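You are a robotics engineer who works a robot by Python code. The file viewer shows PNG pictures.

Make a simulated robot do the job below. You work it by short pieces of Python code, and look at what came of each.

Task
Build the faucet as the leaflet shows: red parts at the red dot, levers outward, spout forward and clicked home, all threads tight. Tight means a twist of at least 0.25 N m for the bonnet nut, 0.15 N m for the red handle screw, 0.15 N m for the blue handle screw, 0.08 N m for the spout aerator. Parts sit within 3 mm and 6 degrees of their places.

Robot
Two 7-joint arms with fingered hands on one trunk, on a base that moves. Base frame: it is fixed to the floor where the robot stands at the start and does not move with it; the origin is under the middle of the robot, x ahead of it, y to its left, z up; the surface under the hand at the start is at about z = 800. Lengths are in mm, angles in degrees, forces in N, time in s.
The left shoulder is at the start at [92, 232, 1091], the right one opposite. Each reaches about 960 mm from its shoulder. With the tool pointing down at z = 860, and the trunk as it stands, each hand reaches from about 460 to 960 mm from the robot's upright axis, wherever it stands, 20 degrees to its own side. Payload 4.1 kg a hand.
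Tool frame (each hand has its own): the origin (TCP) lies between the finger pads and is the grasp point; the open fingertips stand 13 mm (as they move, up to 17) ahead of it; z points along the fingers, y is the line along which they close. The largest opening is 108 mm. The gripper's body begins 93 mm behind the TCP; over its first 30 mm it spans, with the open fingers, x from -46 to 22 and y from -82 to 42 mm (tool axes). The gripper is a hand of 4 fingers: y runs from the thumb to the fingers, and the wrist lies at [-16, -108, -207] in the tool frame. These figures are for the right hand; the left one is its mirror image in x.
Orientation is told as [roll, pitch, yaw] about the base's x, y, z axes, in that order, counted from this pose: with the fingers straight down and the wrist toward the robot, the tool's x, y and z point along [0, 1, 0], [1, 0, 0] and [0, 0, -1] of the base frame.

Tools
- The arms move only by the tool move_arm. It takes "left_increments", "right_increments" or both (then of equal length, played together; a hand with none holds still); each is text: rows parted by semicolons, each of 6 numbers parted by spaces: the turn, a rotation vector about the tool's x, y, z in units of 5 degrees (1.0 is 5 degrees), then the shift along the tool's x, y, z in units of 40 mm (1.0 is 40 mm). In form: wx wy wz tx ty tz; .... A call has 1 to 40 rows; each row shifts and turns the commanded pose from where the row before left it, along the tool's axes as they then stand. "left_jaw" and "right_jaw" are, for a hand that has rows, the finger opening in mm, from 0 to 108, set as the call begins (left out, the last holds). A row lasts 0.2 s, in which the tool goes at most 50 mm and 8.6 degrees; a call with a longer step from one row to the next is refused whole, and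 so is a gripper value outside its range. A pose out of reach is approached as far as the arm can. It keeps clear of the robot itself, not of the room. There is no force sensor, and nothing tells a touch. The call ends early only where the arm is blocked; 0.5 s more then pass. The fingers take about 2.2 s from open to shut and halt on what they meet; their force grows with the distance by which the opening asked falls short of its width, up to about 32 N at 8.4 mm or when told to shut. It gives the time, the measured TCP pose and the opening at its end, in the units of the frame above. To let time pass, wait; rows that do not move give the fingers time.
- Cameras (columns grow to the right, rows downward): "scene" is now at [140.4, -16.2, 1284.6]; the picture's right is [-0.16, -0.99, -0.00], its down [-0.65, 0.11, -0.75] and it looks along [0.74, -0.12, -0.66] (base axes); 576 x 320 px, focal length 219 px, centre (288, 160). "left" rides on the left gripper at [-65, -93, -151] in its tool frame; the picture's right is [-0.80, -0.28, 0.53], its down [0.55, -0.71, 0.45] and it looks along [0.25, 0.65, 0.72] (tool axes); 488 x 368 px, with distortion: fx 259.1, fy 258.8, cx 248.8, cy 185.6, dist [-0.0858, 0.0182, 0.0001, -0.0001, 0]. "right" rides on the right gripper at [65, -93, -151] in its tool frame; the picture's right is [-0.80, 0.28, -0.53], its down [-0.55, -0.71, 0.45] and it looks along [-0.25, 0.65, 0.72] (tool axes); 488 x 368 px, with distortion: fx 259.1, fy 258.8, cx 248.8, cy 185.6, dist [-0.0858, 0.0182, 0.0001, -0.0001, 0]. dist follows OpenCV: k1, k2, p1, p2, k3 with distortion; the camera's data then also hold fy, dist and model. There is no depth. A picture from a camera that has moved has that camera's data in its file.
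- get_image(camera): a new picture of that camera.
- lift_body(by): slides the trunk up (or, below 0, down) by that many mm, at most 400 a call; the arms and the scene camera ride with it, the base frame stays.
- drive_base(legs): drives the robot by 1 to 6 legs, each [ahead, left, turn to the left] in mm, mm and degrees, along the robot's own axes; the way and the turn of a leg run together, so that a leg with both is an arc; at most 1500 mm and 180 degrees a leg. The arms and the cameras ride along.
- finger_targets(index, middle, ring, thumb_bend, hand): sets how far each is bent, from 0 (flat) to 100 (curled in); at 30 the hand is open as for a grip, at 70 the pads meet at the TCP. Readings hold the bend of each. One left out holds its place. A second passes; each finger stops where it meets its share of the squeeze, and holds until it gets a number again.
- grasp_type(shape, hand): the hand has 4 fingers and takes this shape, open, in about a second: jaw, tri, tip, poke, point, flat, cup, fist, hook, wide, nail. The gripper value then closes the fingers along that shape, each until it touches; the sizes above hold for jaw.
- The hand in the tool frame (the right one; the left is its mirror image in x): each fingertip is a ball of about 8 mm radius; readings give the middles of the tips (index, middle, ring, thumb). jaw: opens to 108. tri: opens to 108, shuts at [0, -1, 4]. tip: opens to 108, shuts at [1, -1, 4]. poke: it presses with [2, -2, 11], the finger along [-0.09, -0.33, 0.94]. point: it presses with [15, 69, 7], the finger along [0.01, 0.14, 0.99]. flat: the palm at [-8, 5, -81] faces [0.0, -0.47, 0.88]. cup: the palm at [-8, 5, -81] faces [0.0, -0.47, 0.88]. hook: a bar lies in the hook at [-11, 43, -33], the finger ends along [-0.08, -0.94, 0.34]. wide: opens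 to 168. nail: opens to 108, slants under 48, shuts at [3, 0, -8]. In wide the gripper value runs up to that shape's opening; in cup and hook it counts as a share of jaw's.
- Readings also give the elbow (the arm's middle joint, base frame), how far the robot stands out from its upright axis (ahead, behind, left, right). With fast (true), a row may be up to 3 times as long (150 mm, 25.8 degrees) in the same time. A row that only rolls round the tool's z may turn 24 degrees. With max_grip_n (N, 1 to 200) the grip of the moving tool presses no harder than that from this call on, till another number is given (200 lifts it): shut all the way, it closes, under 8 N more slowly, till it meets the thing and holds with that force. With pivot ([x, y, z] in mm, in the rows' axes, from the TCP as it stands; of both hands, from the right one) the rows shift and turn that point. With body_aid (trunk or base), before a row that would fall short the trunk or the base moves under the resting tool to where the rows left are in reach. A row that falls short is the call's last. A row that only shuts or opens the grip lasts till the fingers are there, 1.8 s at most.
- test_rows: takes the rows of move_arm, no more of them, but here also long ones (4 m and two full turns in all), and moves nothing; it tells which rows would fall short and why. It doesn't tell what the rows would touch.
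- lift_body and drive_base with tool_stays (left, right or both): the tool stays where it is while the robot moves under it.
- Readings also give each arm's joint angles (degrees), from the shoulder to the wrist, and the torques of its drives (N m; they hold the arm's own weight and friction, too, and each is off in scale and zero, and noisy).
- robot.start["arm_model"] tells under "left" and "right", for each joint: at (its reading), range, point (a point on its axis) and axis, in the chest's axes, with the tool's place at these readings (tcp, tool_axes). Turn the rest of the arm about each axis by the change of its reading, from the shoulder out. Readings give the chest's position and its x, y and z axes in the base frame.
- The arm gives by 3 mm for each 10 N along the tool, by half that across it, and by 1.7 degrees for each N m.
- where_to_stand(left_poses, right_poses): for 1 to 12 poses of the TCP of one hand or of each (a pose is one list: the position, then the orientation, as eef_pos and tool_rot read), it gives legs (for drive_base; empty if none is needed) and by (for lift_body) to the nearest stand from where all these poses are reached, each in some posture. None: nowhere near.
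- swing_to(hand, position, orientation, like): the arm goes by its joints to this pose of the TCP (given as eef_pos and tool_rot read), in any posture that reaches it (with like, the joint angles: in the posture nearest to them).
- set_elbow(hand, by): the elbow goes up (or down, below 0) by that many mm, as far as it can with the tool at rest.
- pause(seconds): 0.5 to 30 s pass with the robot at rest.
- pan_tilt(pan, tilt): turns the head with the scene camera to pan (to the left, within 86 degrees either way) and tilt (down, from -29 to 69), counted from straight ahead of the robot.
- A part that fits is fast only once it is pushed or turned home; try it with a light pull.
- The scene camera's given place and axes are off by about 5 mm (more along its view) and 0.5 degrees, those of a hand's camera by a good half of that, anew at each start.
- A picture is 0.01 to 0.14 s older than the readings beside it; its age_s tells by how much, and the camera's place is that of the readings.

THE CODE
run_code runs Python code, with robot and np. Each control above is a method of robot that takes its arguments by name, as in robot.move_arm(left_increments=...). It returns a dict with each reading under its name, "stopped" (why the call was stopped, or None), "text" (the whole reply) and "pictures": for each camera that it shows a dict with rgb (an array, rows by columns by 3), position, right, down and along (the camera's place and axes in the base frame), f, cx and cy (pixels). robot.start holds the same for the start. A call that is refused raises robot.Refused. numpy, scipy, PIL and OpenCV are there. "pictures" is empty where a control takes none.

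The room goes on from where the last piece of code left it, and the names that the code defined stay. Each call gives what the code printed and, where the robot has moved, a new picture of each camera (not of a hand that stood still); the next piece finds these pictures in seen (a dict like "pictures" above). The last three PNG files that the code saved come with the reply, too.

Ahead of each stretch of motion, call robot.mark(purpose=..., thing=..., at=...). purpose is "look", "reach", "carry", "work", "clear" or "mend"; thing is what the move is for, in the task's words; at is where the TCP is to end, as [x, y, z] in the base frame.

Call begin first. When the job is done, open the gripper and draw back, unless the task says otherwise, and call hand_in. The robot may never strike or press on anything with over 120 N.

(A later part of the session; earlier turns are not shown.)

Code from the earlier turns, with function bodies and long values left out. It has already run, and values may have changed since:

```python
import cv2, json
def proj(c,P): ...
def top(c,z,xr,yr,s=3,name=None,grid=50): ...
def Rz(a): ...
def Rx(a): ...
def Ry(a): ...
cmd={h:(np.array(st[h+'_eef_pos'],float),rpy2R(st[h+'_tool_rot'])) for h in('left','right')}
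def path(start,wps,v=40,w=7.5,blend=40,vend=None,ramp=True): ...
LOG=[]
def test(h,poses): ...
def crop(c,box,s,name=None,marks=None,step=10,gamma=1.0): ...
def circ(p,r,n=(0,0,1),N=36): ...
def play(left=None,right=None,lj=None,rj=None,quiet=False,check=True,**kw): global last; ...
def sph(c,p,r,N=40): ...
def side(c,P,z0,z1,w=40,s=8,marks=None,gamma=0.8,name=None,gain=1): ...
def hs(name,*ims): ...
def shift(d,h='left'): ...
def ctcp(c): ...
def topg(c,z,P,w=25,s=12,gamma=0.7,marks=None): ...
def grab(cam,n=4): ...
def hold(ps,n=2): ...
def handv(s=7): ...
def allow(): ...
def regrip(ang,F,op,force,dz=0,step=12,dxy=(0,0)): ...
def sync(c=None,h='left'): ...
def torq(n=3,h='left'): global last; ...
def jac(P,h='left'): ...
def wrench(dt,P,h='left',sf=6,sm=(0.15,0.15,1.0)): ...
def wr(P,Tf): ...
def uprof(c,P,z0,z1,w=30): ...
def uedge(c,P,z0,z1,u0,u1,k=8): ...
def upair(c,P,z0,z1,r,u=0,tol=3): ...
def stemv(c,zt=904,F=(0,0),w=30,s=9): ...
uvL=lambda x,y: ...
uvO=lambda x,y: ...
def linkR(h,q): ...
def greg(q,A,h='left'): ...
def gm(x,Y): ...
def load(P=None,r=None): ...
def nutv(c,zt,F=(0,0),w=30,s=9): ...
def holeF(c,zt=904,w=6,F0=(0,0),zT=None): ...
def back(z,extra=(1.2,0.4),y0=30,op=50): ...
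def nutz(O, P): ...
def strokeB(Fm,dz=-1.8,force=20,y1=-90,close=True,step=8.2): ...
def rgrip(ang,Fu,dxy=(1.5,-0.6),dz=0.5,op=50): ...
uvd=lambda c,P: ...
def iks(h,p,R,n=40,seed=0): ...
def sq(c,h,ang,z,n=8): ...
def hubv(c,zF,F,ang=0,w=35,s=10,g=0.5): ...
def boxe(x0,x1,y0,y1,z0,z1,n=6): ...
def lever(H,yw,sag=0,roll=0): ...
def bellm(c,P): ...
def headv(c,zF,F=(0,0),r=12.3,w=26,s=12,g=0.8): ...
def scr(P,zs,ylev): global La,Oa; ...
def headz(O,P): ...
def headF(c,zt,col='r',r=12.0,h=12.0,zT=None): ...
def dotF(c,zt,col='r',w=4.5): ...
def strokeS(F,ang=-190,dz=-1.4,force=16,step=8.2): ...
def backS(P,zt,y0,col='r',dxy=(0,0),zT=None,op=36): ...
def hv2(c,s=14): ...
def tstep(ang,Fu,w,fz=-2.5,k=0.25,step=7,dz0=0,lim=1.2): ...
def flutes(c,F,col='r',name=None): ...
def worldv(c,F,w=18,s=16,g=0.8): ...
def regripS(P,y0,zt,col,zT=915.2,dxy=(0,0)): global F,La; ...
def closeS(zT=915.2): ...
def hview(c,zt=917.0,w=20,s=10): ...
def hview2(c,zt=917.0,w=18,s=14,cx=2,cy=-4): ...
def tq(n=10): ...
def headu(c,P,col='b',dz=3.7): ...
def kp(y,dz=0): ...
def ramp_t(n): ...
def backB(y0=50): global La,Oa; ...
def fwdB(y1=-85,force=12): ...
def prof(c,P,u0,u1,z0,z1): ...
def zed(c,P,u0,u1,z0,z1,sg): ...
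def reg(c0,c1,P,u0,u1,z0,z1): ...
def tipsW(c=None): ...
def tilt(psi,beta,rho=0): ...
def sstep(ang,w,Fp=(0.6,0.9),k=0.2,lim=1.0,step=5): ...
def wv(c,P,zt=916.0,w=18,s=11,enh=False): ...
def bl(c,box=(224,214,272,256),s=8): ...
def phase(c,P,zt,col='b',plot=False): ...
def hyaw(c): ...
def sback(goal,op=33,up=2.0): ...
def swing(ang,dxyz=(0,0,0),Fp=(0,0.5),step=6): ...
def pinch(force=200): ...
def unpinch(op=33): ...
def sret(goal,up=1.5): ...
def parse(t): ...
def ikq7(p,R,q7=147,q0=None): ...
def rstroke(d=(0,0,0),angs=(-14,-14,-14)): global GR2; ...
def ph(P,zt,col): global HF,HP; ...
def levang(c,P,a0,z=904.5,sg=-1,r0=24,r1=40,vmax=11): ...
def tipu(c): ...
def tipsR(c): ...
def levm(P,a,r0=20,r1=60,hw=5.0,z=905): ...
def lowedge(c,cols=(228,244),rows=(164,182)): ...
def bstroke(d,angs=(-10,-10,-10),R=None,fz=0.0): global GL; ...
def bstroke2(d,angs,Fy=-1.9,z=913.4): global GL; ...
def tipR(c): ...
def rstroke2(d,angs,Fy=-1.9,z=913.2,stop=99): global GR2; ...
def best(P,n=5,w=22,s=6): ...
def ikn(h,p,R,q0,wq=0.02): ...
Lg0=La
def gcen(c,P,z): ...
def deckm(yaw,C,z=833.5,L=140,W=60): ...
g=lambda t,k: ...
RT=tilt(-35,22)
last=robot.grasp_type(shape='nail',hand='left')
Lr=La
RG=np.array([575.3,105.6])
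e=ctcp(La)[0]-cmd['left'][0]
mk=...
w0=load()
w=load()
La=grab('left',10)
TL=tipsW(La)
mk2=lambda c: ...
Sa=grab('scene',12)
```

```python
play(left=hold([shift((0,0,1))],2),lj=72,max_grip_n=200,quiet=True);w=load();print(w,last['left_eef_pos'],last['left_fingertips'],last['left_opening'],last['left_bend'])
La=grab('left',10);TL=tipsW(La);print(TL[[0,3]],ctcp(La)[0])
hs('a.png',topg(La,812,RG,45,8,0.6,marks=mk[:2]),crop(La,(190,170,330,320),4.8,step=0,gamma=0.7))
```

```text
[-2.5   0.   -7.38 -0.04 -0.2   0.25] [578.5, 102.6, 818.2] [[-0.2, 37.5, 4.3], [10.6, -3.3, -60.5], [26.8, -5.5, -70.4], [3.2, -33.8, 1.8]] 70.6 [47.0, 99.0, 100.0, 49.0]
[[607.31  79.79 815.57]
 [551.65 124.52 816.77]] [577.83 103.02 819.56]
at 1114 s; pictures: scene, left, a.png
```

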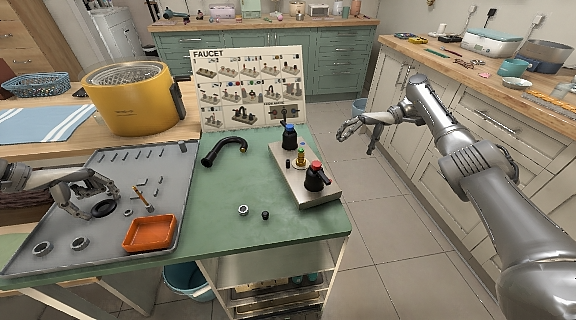

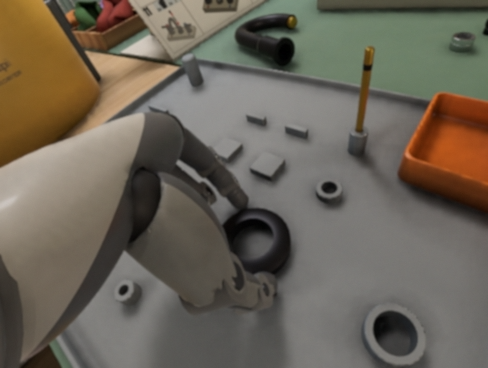

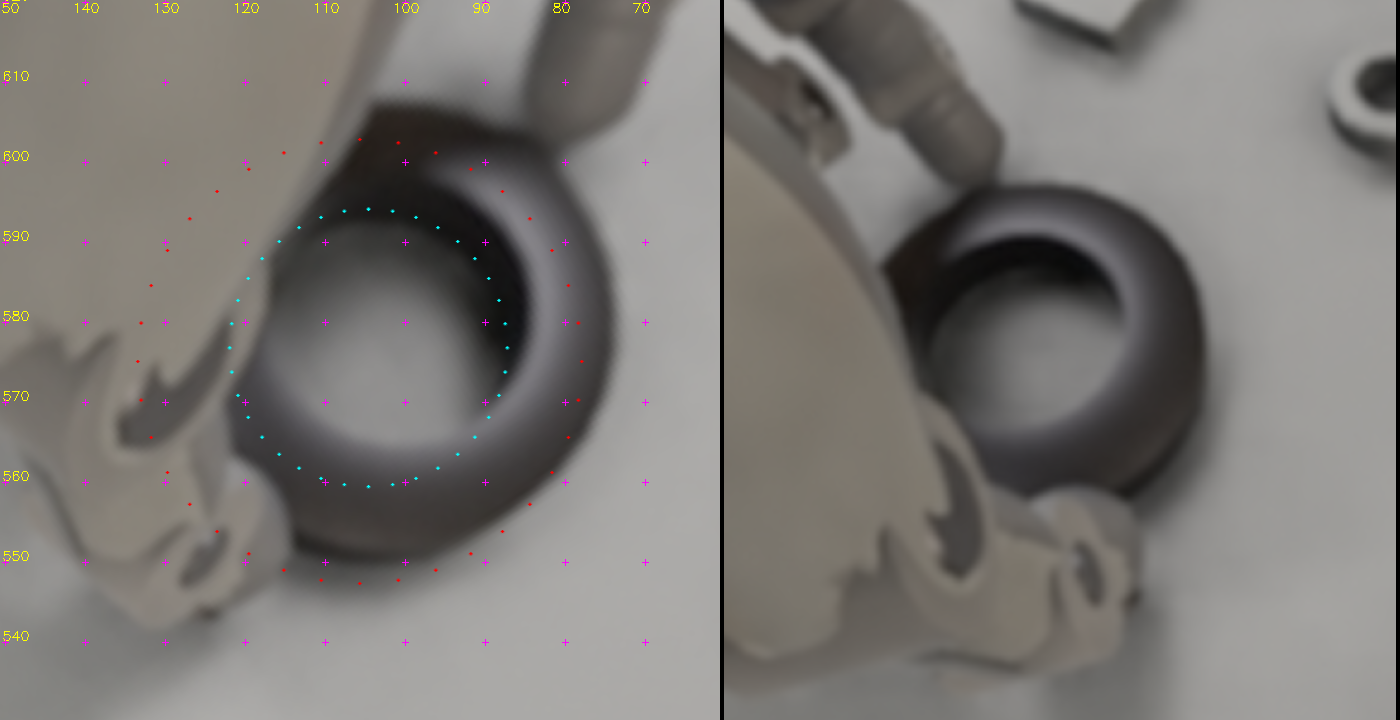

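```python
play(left=hold([shift((0,0,-0.7))],1),lj=0,max_grip_n=6,quiet=True);w=load();print(w,last['left_eef_pos'],last['left_fingertips'],last['left_opening'],last['left_bend'])
Lc=grab('left',8)
robot.mark(purpose='carry',thing='black ring',at=[638,-440.3,842])
play(left=hold(path(cmd['left'],[shift((0,0,16))],v=6),1),quiet=True);w=load();print(w,last['left_eef_pos'],last['left_fingertips'],last['left_opening'],last['left_bend'])
La=grab('left',10);Sa=grab('scene',10)
hs('a.png',crop(Lc,(190,170,330,320),4,step=0,gamma=0.7),crop(La,(190,170,330,320),4,step=0,gamma=0.7),crop(Sa,(70,180,130,230),12,step=0,gamma=0.7))
```

```text
[-0.75  0.02 -2.34 -0.05 -0.13  0.06] [577.5, 103.6, 815.7] [[-0.4, 28.5, -6.8], [10.7, -4.5, -57.9], [27.4, -6.6, -66.3], [1.7, -32.5, -8.1]] 45.6 [61.0, 97.0, 99.0, 27.0]
[-0.67  0.23  1.49 -0.05 -0.01 -0.02] [579.1, 103.2, 832.4] [[-0.2, 28.7, -8.9], [10.2, -3.3, -63.2], [27.0, -3.9, -70.9], [1.5, -33.0, -6.6]] 45.4 [61.0, 100.0, 100.0, 26.0]
at 1118 s; pictures: scene, left, a.png
```

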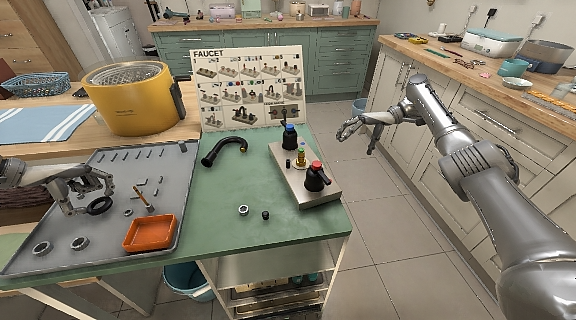

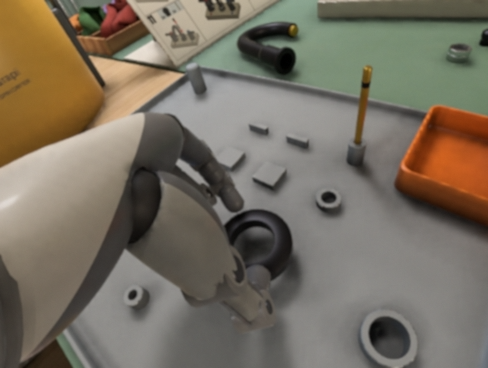

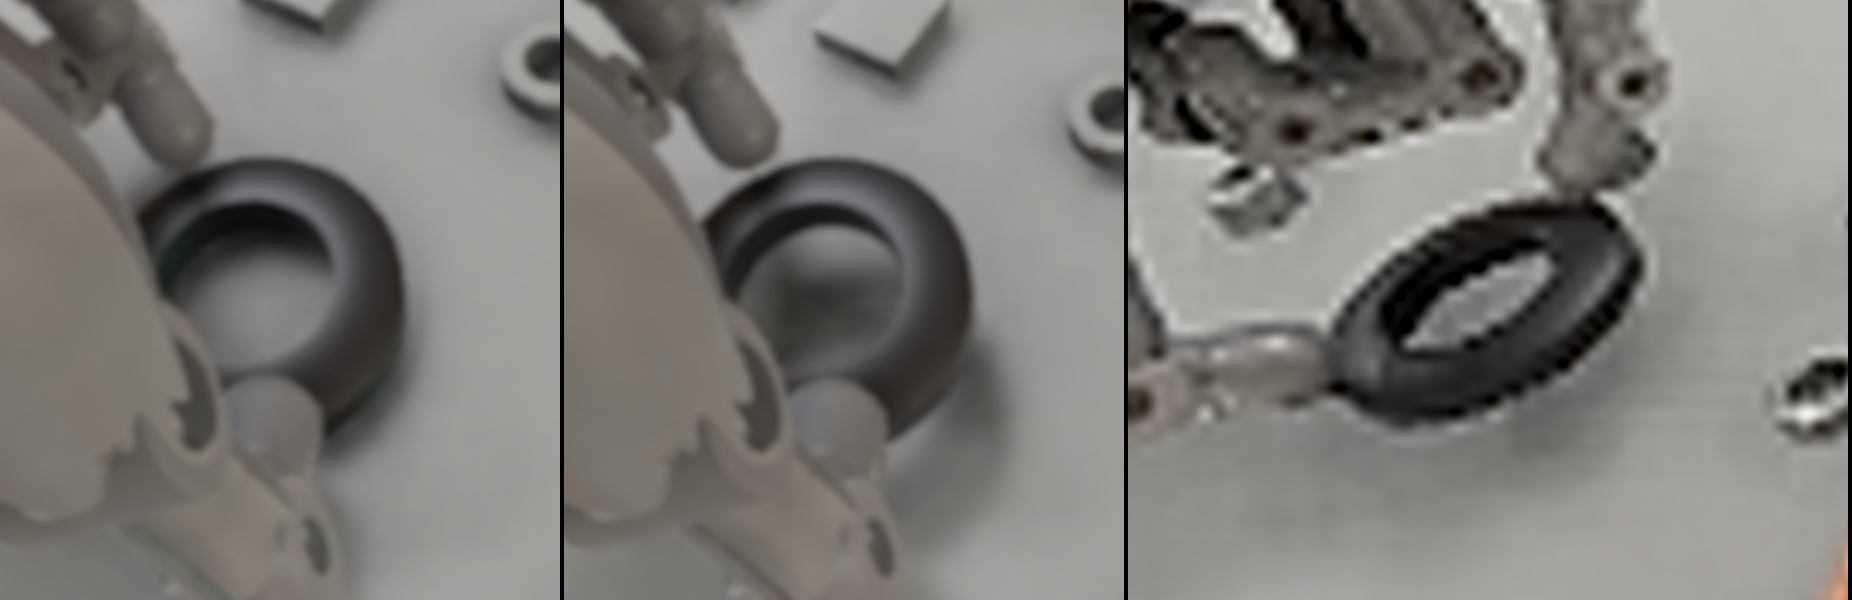

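```python
sync(La);s=cmd['left'];CP=np.array([638.3,-439.8]);PC=np.array([*CP,0.])
full=path(s,[(np.array([590,90,935.]),RT),(np.array([632,-380,945.]),RT),(np.array([638,-440,920.]),RT)],v=36,blend=45)
test('left',full)
play(left=hold(full,1));print(last['left_elbow'],last['left_fingertips'])
La=grab('left',12);Oa=grab('right',12)
hs('a.png',crop(La,(170,160,370,340),4,step=0,gamma=0.7),side(Oa,PC,825,945,50,6,None,0.6))
```

```text
every row is in reach
left fingertips at the last pose, as now bent (base frame): [[660.0, -453.0, 929.0], [652.0, -410.0, 976.0], [662.0, -394.0, 977.0], [612.0, -416.0, 927.0]]
left t 1122.6 pos [ 634.6 -439.   919.2] rot [-22.2, 0.0, -35.2] err [-3.4  1.  -0.8] [-0.16  0.12 -0.2 ] open 45.4 q [ 117   34 -117  102   80  -12   80] 
[431.5, -41.6, 1268.9] [[-0.2, 28.7, -8.9], [10.2, -3.3, -63.2], [27.0, -3.9, -70.9], [1.3, -31.6, -7.5]]
at 1123 s; pictures: scene, left, a.png
```

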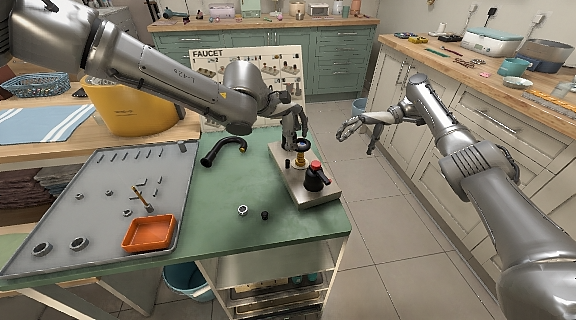

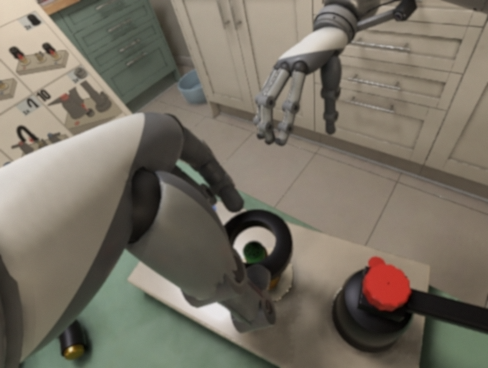

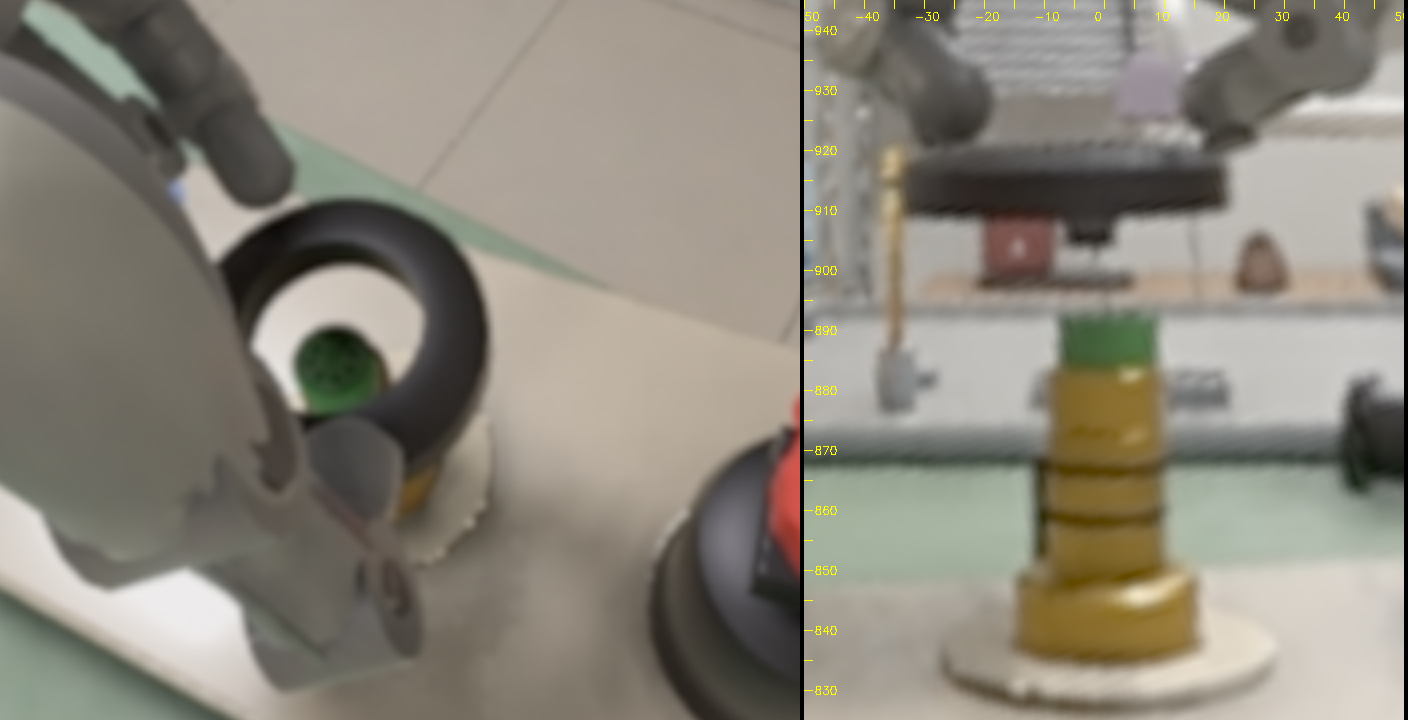

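```python
def ringm(C,z0=910.5):
    return [(circ([*C,z0],27.8),(255,0,0)),(circ([*C,z0+7.5],27.8),(255,128,0)),(circ([*C,z0+10],17),(0,255,255)),(circ([*C,z0],17),(0,128,255))]
pm=[(circ([*CP,893.5],8.1),(255,0,255))]
C0=np.array([631,-440.])
hs('a.png',topg(La,918,C0,36,10,0.6,marks=ringm(C0)),topg(La,893.5,CP,36,10,0.6,marks=pm));print(ctcp(La)[0],La['position'])
hs('b.png',side(Oa,PC,885,935,40,12,ringm(C0),0.6))
```

```text
[ 632.51 -439.2   919.52] [ 555.19 -388.69 1081.42]
at 1123 s; pictures: a.png, b.png
```

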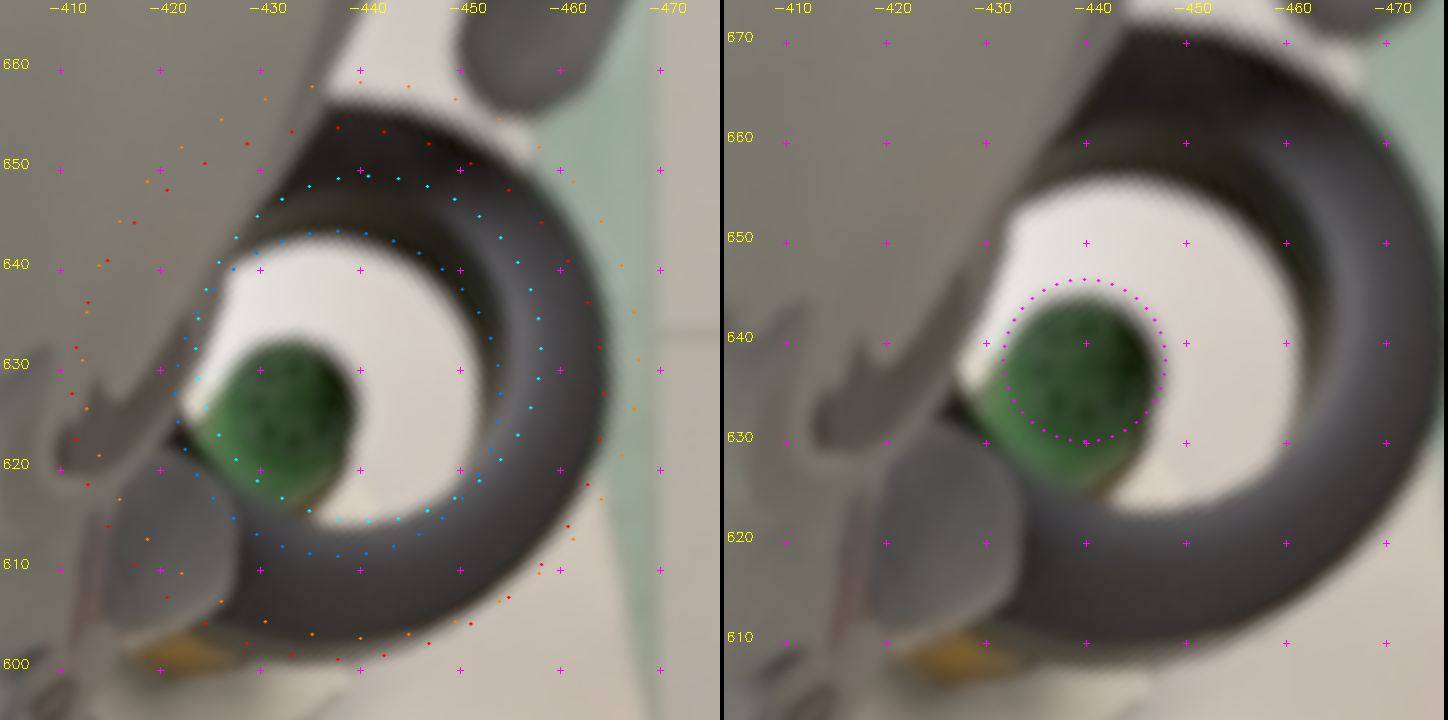

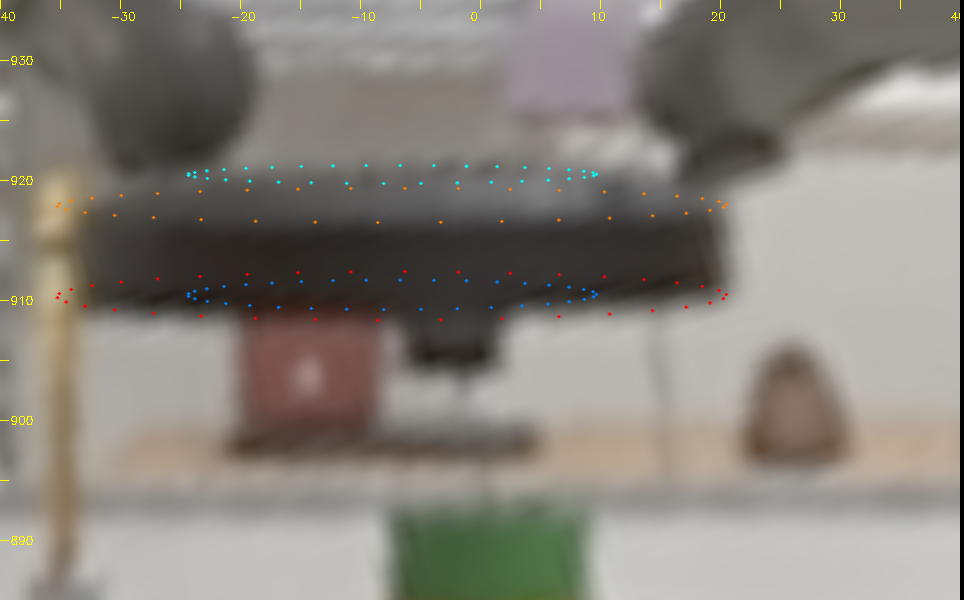

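```python
p0=cmd['left'][0]
play(left=hold(path(cmd['left'],[(p0+[7.3,-1,-10],RT),(p0+[7.3,-1,-56],RT)],v=8,blend=5),1));print(last['left_fingertips'],load())
La=grab('left',12);Oa=grab('right',12);z0=ctcp(La)[0][2]-9;print(ctcp(La)[0])
hs('a.png',topg(La,z0+7.5,CP,36,9,0.6,marks=ringm(CP,z0)+[(circ([*CP,848],15),(255,0,255))]),side(Oa,PC,825,905,45,8,ringm(CP,z0),0.6))
```

```text
left t 1124.9 pos [ 642.5 -441.7  865.2] rot [-21.9, 0.0, -35.2] err [-2.8 -0.7  1.2] [ 0.08 -0.06 -0.2 ] open 45.4 q [ 107   33 -113   99   67  -15   84] 
[[-0.2, 28.7, -8.9], [10.2, -3.3, -63.2], [27.0, -3.9, -70.9], [1.3, -31.6, -7.5]] [-0.1   0.77  0.72 -0.16  0.08 -0.02]
[ 642.3  -441.42  864.08]
at 1125 s; pictures: scene, left, a.png
```

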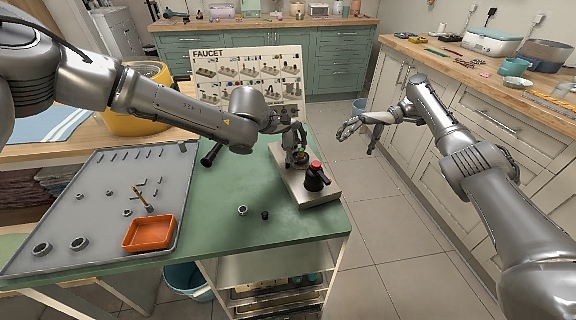

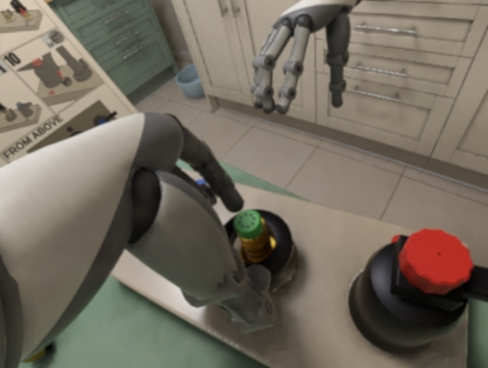

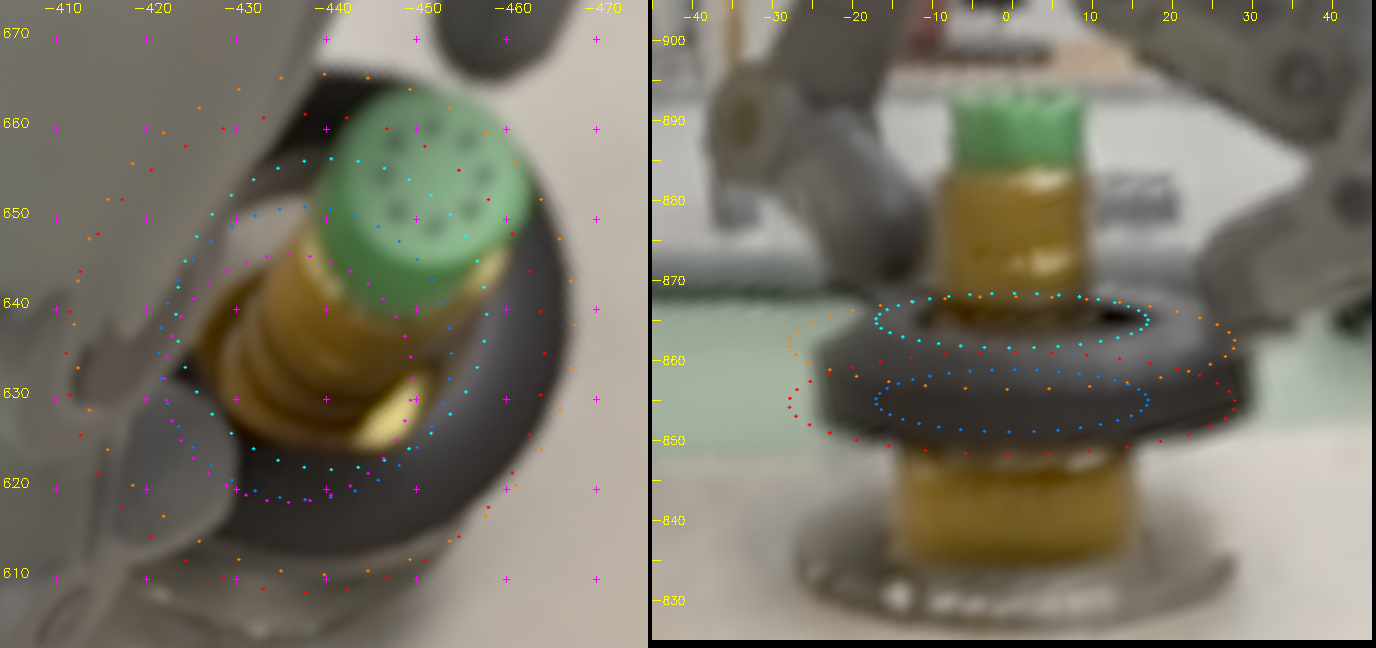

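```python
p0=cmd['left'][0];w0=load()
play(left=hold(path(cmd['left'],[(p0+[-2.2,0,-2],RT),(p0+[-2.2,0,-12],RT)],v=3,blend=1,ramp=False),1),quiet=True);w=load();print(w,last['left_eef_pos'],last['left_fingertips']);O1_=grab('right',6)
if w[2]>-2:
    play(left=hold(path(cmd['left'],[shift((0,0,-7))],v=3,ramp=False),1),quiet=True);w=load();print(w,last['left_eef_pos'],last['left_fingertips'])
La=grab('left',12);Oa=grab('right',12)
hs('a.png',side(O1_,PC,825,905,45,8,None,0.6),side(Oa,PC,825,905,45,8,None,0.6))
```

```text
[ 0.1  -0.06  0.45  0.   -0.07  0.19] [640.7, -440.0, 853.2] [[-0.2, 28.7, -8.9], [10.2, -3.3, -63.2], [27.0, -3.9, -70.9], [1.3, -31.6, -7.5]]
[-0.03  1.   -6.82 -0.22  0.19 -0.17] [642.3, -440.2, 848.0] [[-0.2, 28.7, -8.9], [10.2, -3.3, -63.2], [27.0, -3.9, -70.9], [1.3, -31.6, -7.5]]
at 1127 s; pictures: scene, left, a.png
```

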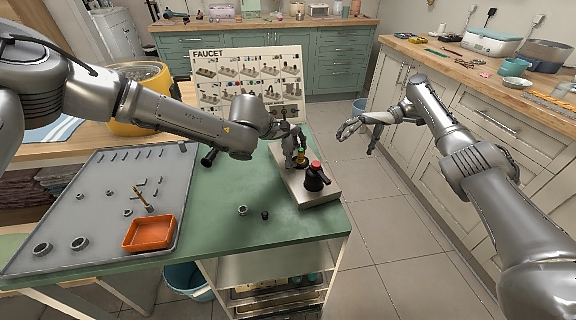

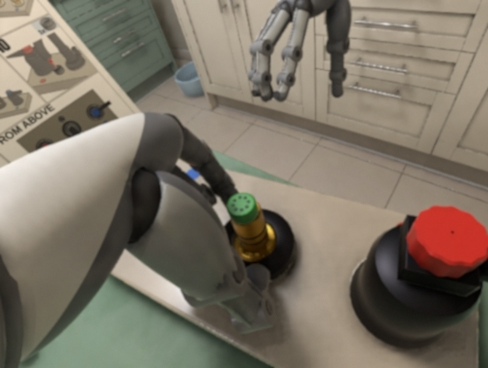

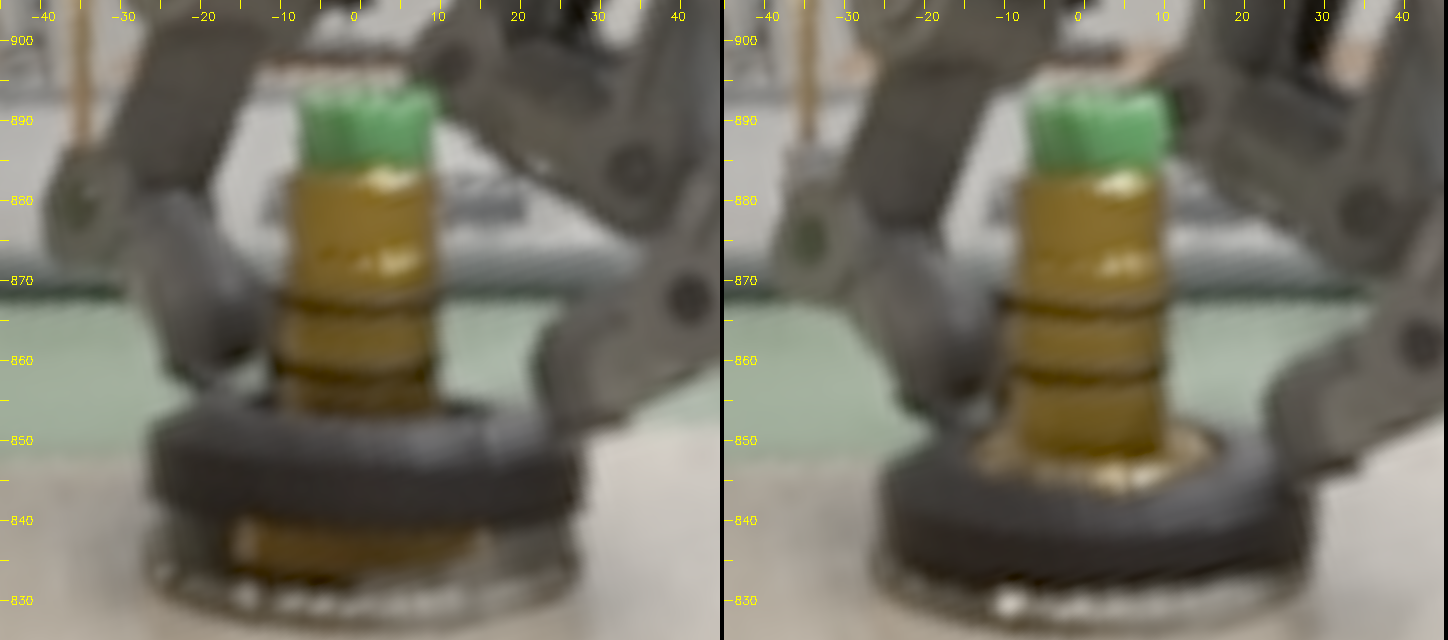

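```python
robot.mark(purpose='clear',thing='black ring',at=[642,-438,925])
play(left=[shift((-0.8,0,1.5)),shift((-0.8,0,2.5)),shift((-0.8,0,5))],lj=64,max_grip_n=200,quiet=True);print(load(),last['left_fingertips'],last['left_opening'])
play(left=path(cmd['left'],[shift((1,2,70))],v=20))
La=grab('left',12);Oa=grab('right',12);Sa=grab('scene',12)
hs('a.png',side(Oa,PC,820,905,45,8,ringm(CP+[0.5,0],835.5),0.6),crop(La,(190,190,330,330),4.9,step=0,gamma=0.7))
```

```text
[ 1.19 -0.41 -0.32 -0.07  0.07 -0.04] [[0.6, 38.2, -1.7], [9.6, -4.1, -58.6], [26.9, -6.0, -67.2], [4.0, -38.9, -0.4]] 58.4
left t 1129.9 pos [ 642.  -438.4  918.6] rot [-22.2, -0.1, -35.4] err [-1.3  0.6 -1.4] [-0.22  0.03 -0.4 ] open 63.5 q [ 116   34 -115  101   84  -13   75]
at 1130 s; pictures: scene, left, a.png
```

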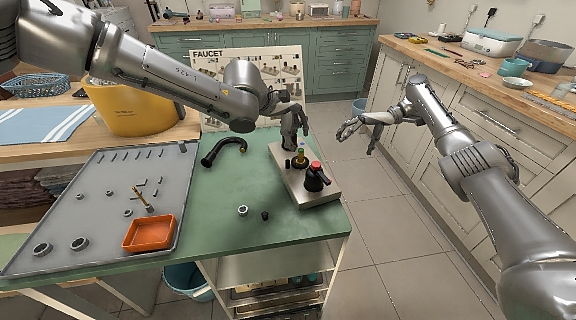

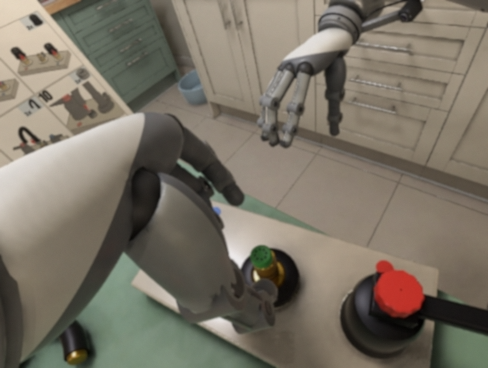

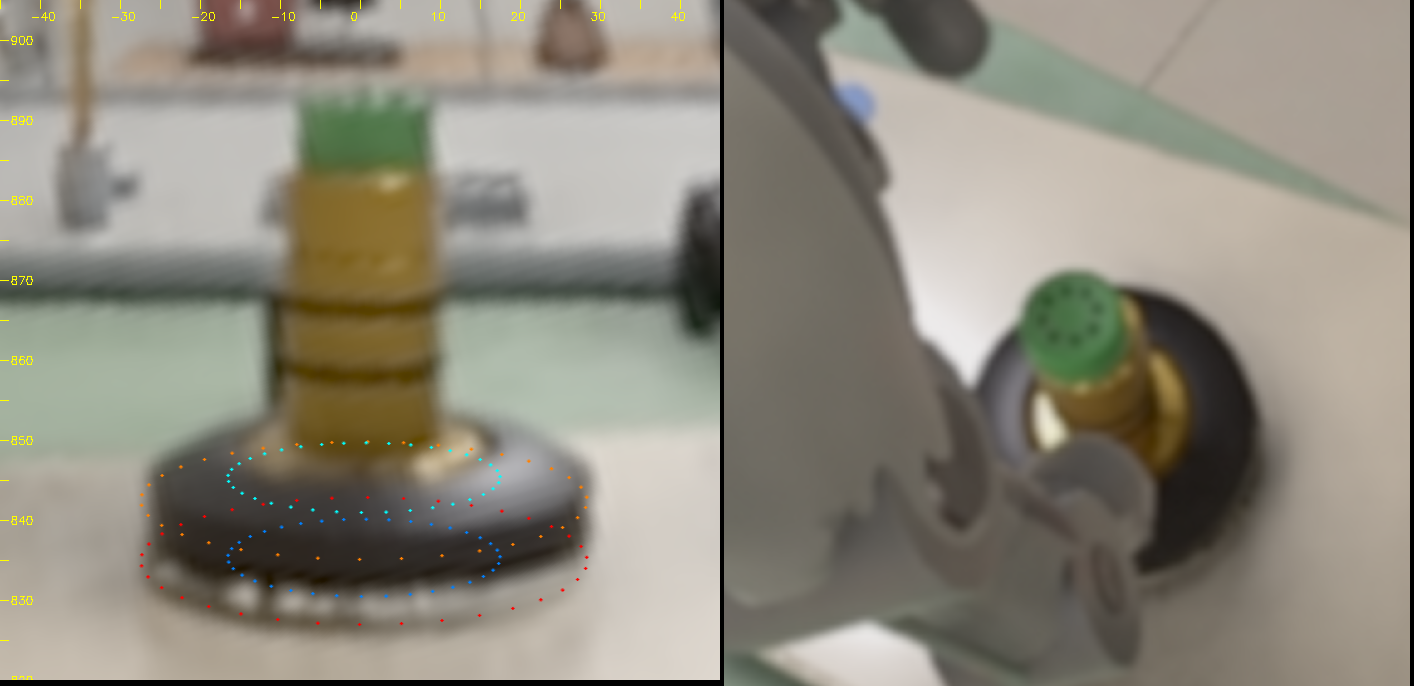

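```python
ALL={k:v for k,v in globals().items() if isinstance(v,dict) and 'rgb' in v and 'position' in v}
SPC=np.array([780,-200,818.])
out=[]
for k,c in ALL.items():
    uv=proj(c,SPC);H,W=c['rgb'].shape[:2]
    if 10<uv[0]<W-10 and 10<uv[1]<H-10: out.append((int(np.linalg.norm(c['position']-SPC)),k,uv.round()))
out.sort(key=lambda t:t[0]);print(out[:14])
def gam(c,gm_=0.6): d=dict(c);d['rgb']=255*(np.asarray(c['rgb'],np.float32)/255)**gm_;return d
hs('a.png',*[top(gam(ALL[k]),816,(670,880),(-300,-100),3,grid=20) for k in ['Lr','Sa']])
hs('b.png',*[top(gam(ALL[k]),816,(670,880),(-300,-100),2,grid=20) for _,k,_ in out[:4]])
hs('c.png',crop(Lr,(230,20,320,95),9,gamma=0.55),crop(Sa,(195,128,255,175),14,gamma=0.55))
```

```text
[(381, 'L4', array([150., 114.])), (384, 'L5', array([153., 116.])), (398, 'L6', array([159., 118.])), (407, 'c', array([158., 222.])), (407, 'Lf', array([158., 222.])), (414, 'L3', array([173., 154.])), (453, 'Lg0', array([ 77., 305.])), (479, 'Lc', array([264.,  34.])), (486, 'L', array([433., 160.])), (493, 'Lr', array([270.,  51.])), (494, 'C3', array([214.,  28.])), (494, 'C4', array([214.,  28.])), (508, 'C2', array([223.,  41.])), (619, 'O1', array([244., 119.]))]
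at 1130 s; pictures: a.png, b.png, c.png
```

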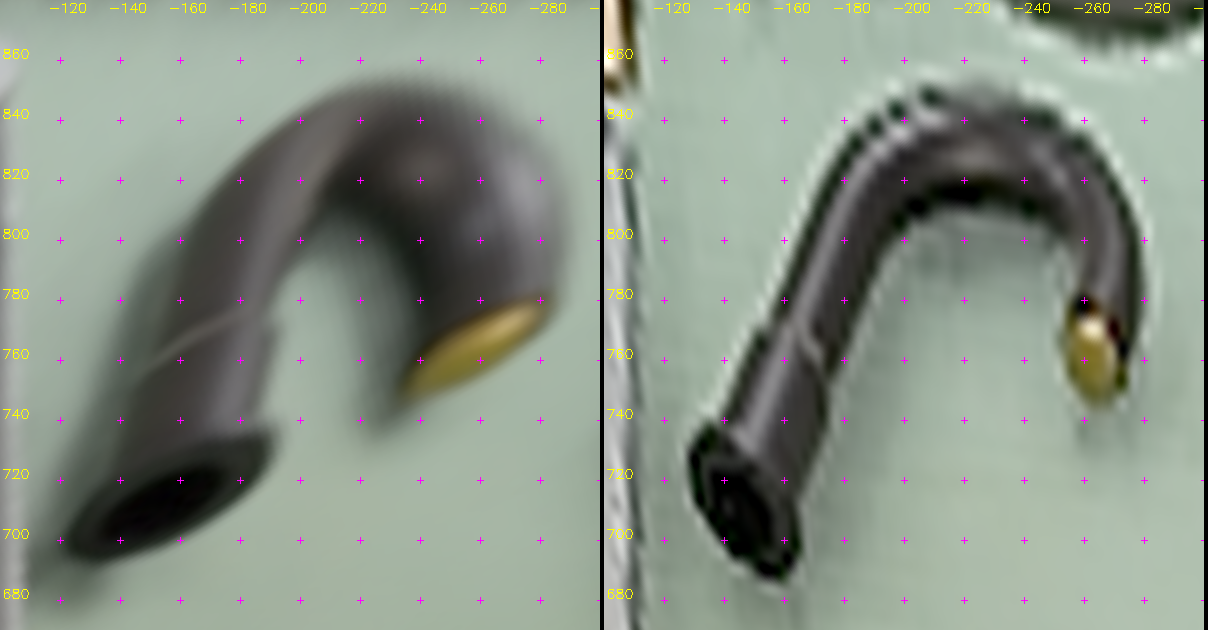

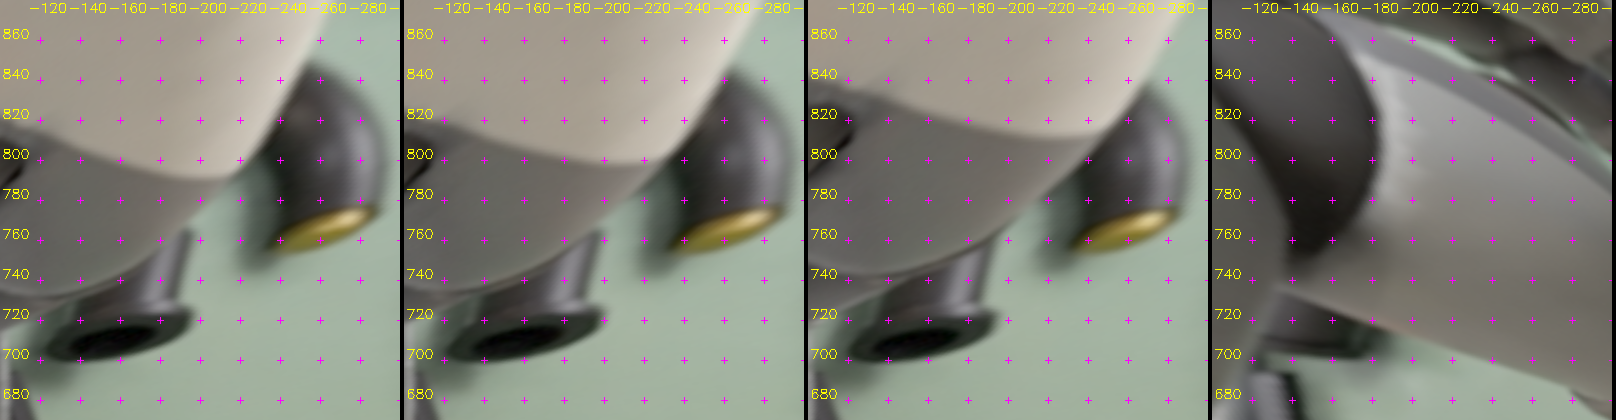

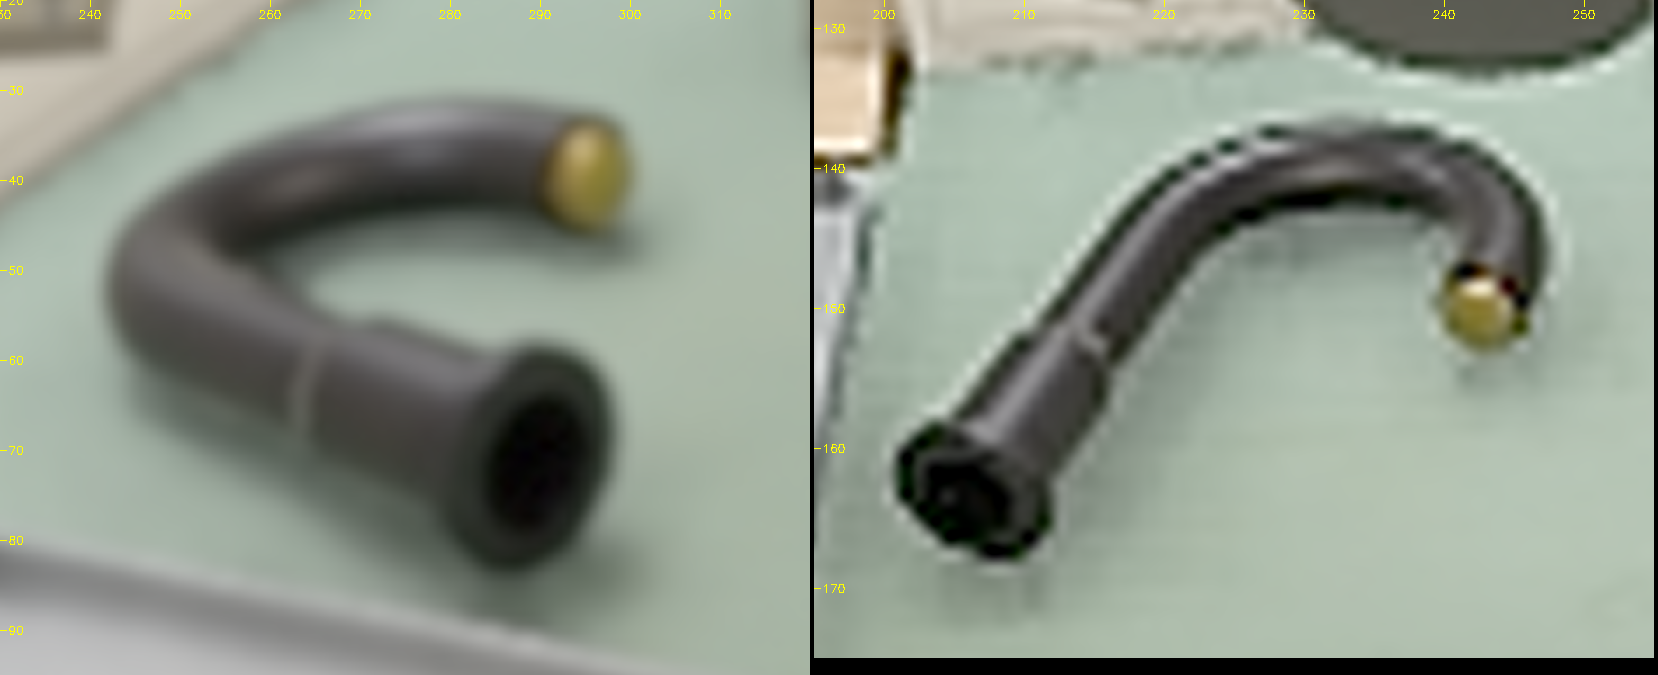

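```python
def spline(m):
    H,Ra,sw,Ls=m['H'],m['Ra'],np.radians(m['sw']),m['Ls']
    a=np.linspace(0,sw,40);arc=np.c_[Ra-Ra*np.cos(a),0*a,H+Ra*np.sin(a)];t=np.array([np.sin(sw),0,np.cos(sw)])
    return np.vstack([np.c_[np.zeros(12),np.zeros(12),np.linspace(m['Hs'],H,12)],arc[1:],arc[-1]+t*np.linspace(0,Ls,5)[1:,None]]),t
def discs(m):
    C,t=spline(m);T=np.gradient(C,axis=0);T/=np.linalg.norm(T,axis=1,keepdims=True);T[-1]=t
    D=[[(np.array([0,0,z]),np.array([0,0,1.]),m['rf']) for z in(0,m['hf'])],[(np.array([0,0,z]),np.array([0,0,1.]),m['rs']) for z in(0,m['Hs'])]]
    D.append([(c,n,m['rt']) for c,n in zip(C,T)]);D.append([(C[-1],t,m['rb']),(C[-1]+t*m['Lb'],t,m['rb'])]);return D
th_=np.linspace(0,2*np.pi,24,endpoint=False)[:,None]
def dpts(c,n,r): a=np.array([0,1.,0]);b=np.cross(a,n);return c+r*(a*np.cos(th_)+b*np.sin(th_))
def smask(c,m,p,R,box,s=6):
    x0,y0,x1,y1=box;im=np.zeros(((y1-y0)*s,(x1-x0)*s),np.uint8)
    for ch in discs(m):
        U=[(proj(c,p+dpts(*d)@R.T)-[x0,y0])*s-0.5 for d in ch]
        for a,b in zip(U[:-1],U[1:]): cv2.fillConvexPoly(im,cv2.convexHull(np.round(np.vstack([a,b])*16).astype(np.int32)),255,cv2.LINE_8,4)
    return im
def soverlay(c,m,p,R,box,s=8,gamma=0.6):
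    im=crop(c,box,s,step=10,gamma=gamma).copy();k=smask(c,m,p,R,box,s);cs,_=cv2.findContours(k,cv2.RETR_LIST,cv2.CHAIN_APPROX_NONE);cv2.drawContours(im,cs,-1,(255,0,0),1)
    D=discs(m)
    for d in[D[0][0],(D[0][0][0],D[0][0][1],10.2),D[1][1],D[3][0],D[3][1]]:
        for q in (proj(c,p+dpts(*d)@R.T)-box[:2])*s-0.5: cv2.circle(im,(int(q[0]*16),int(q[1]*16)),14,(0,255,255),-1,cv2.LINE_AA,4)
    return im
M0=dict(H=92,Ra=45,sw=164,Ls=18,Hs=52,rf=17.5,hf=4,rs=13.5,rt=11,rb=9.5,Lb=5)
def lying(az,pitch,roll):
    Z=np.array([1.,0,0]);X=np.array([0,-1.,0]);B=np.c_[X,np.cross(Z,X),Z];return Rz(az)@Ry(pitch)@Rx(roll)@B
views=[(Lr,(235,25,308,90)),(Sa,(196,133,252,172)),(Lg0,(40,290,130,365))]
def tmask(c,box):
    x0,y0,x1,y1=box;g=np.asarray(c['rgb'],np.float32)[y0:y1,x0:x1];k=(g[...,1]-g[...,0]);bg=np.percentile(k,75);return np.clip(1-k/bg,0,1)
pS=np.array([709.5,-146.5,821]);RS=lying(-20,3.5,0)
hs('a.png',*[soverlay(c,M0,pS,RS,b,8) for c,b in views])
hs('b.png',*[np.repeat((cv2.resize(tmask(c,b),None,fx=8,fy=8,interpolation=cv2.INTER_NEAREST)*255).astype(np.uint8)[...,None],3,2) for c,b in views])
```

```text
at 1130 s; pictures: a.png, b.png
```

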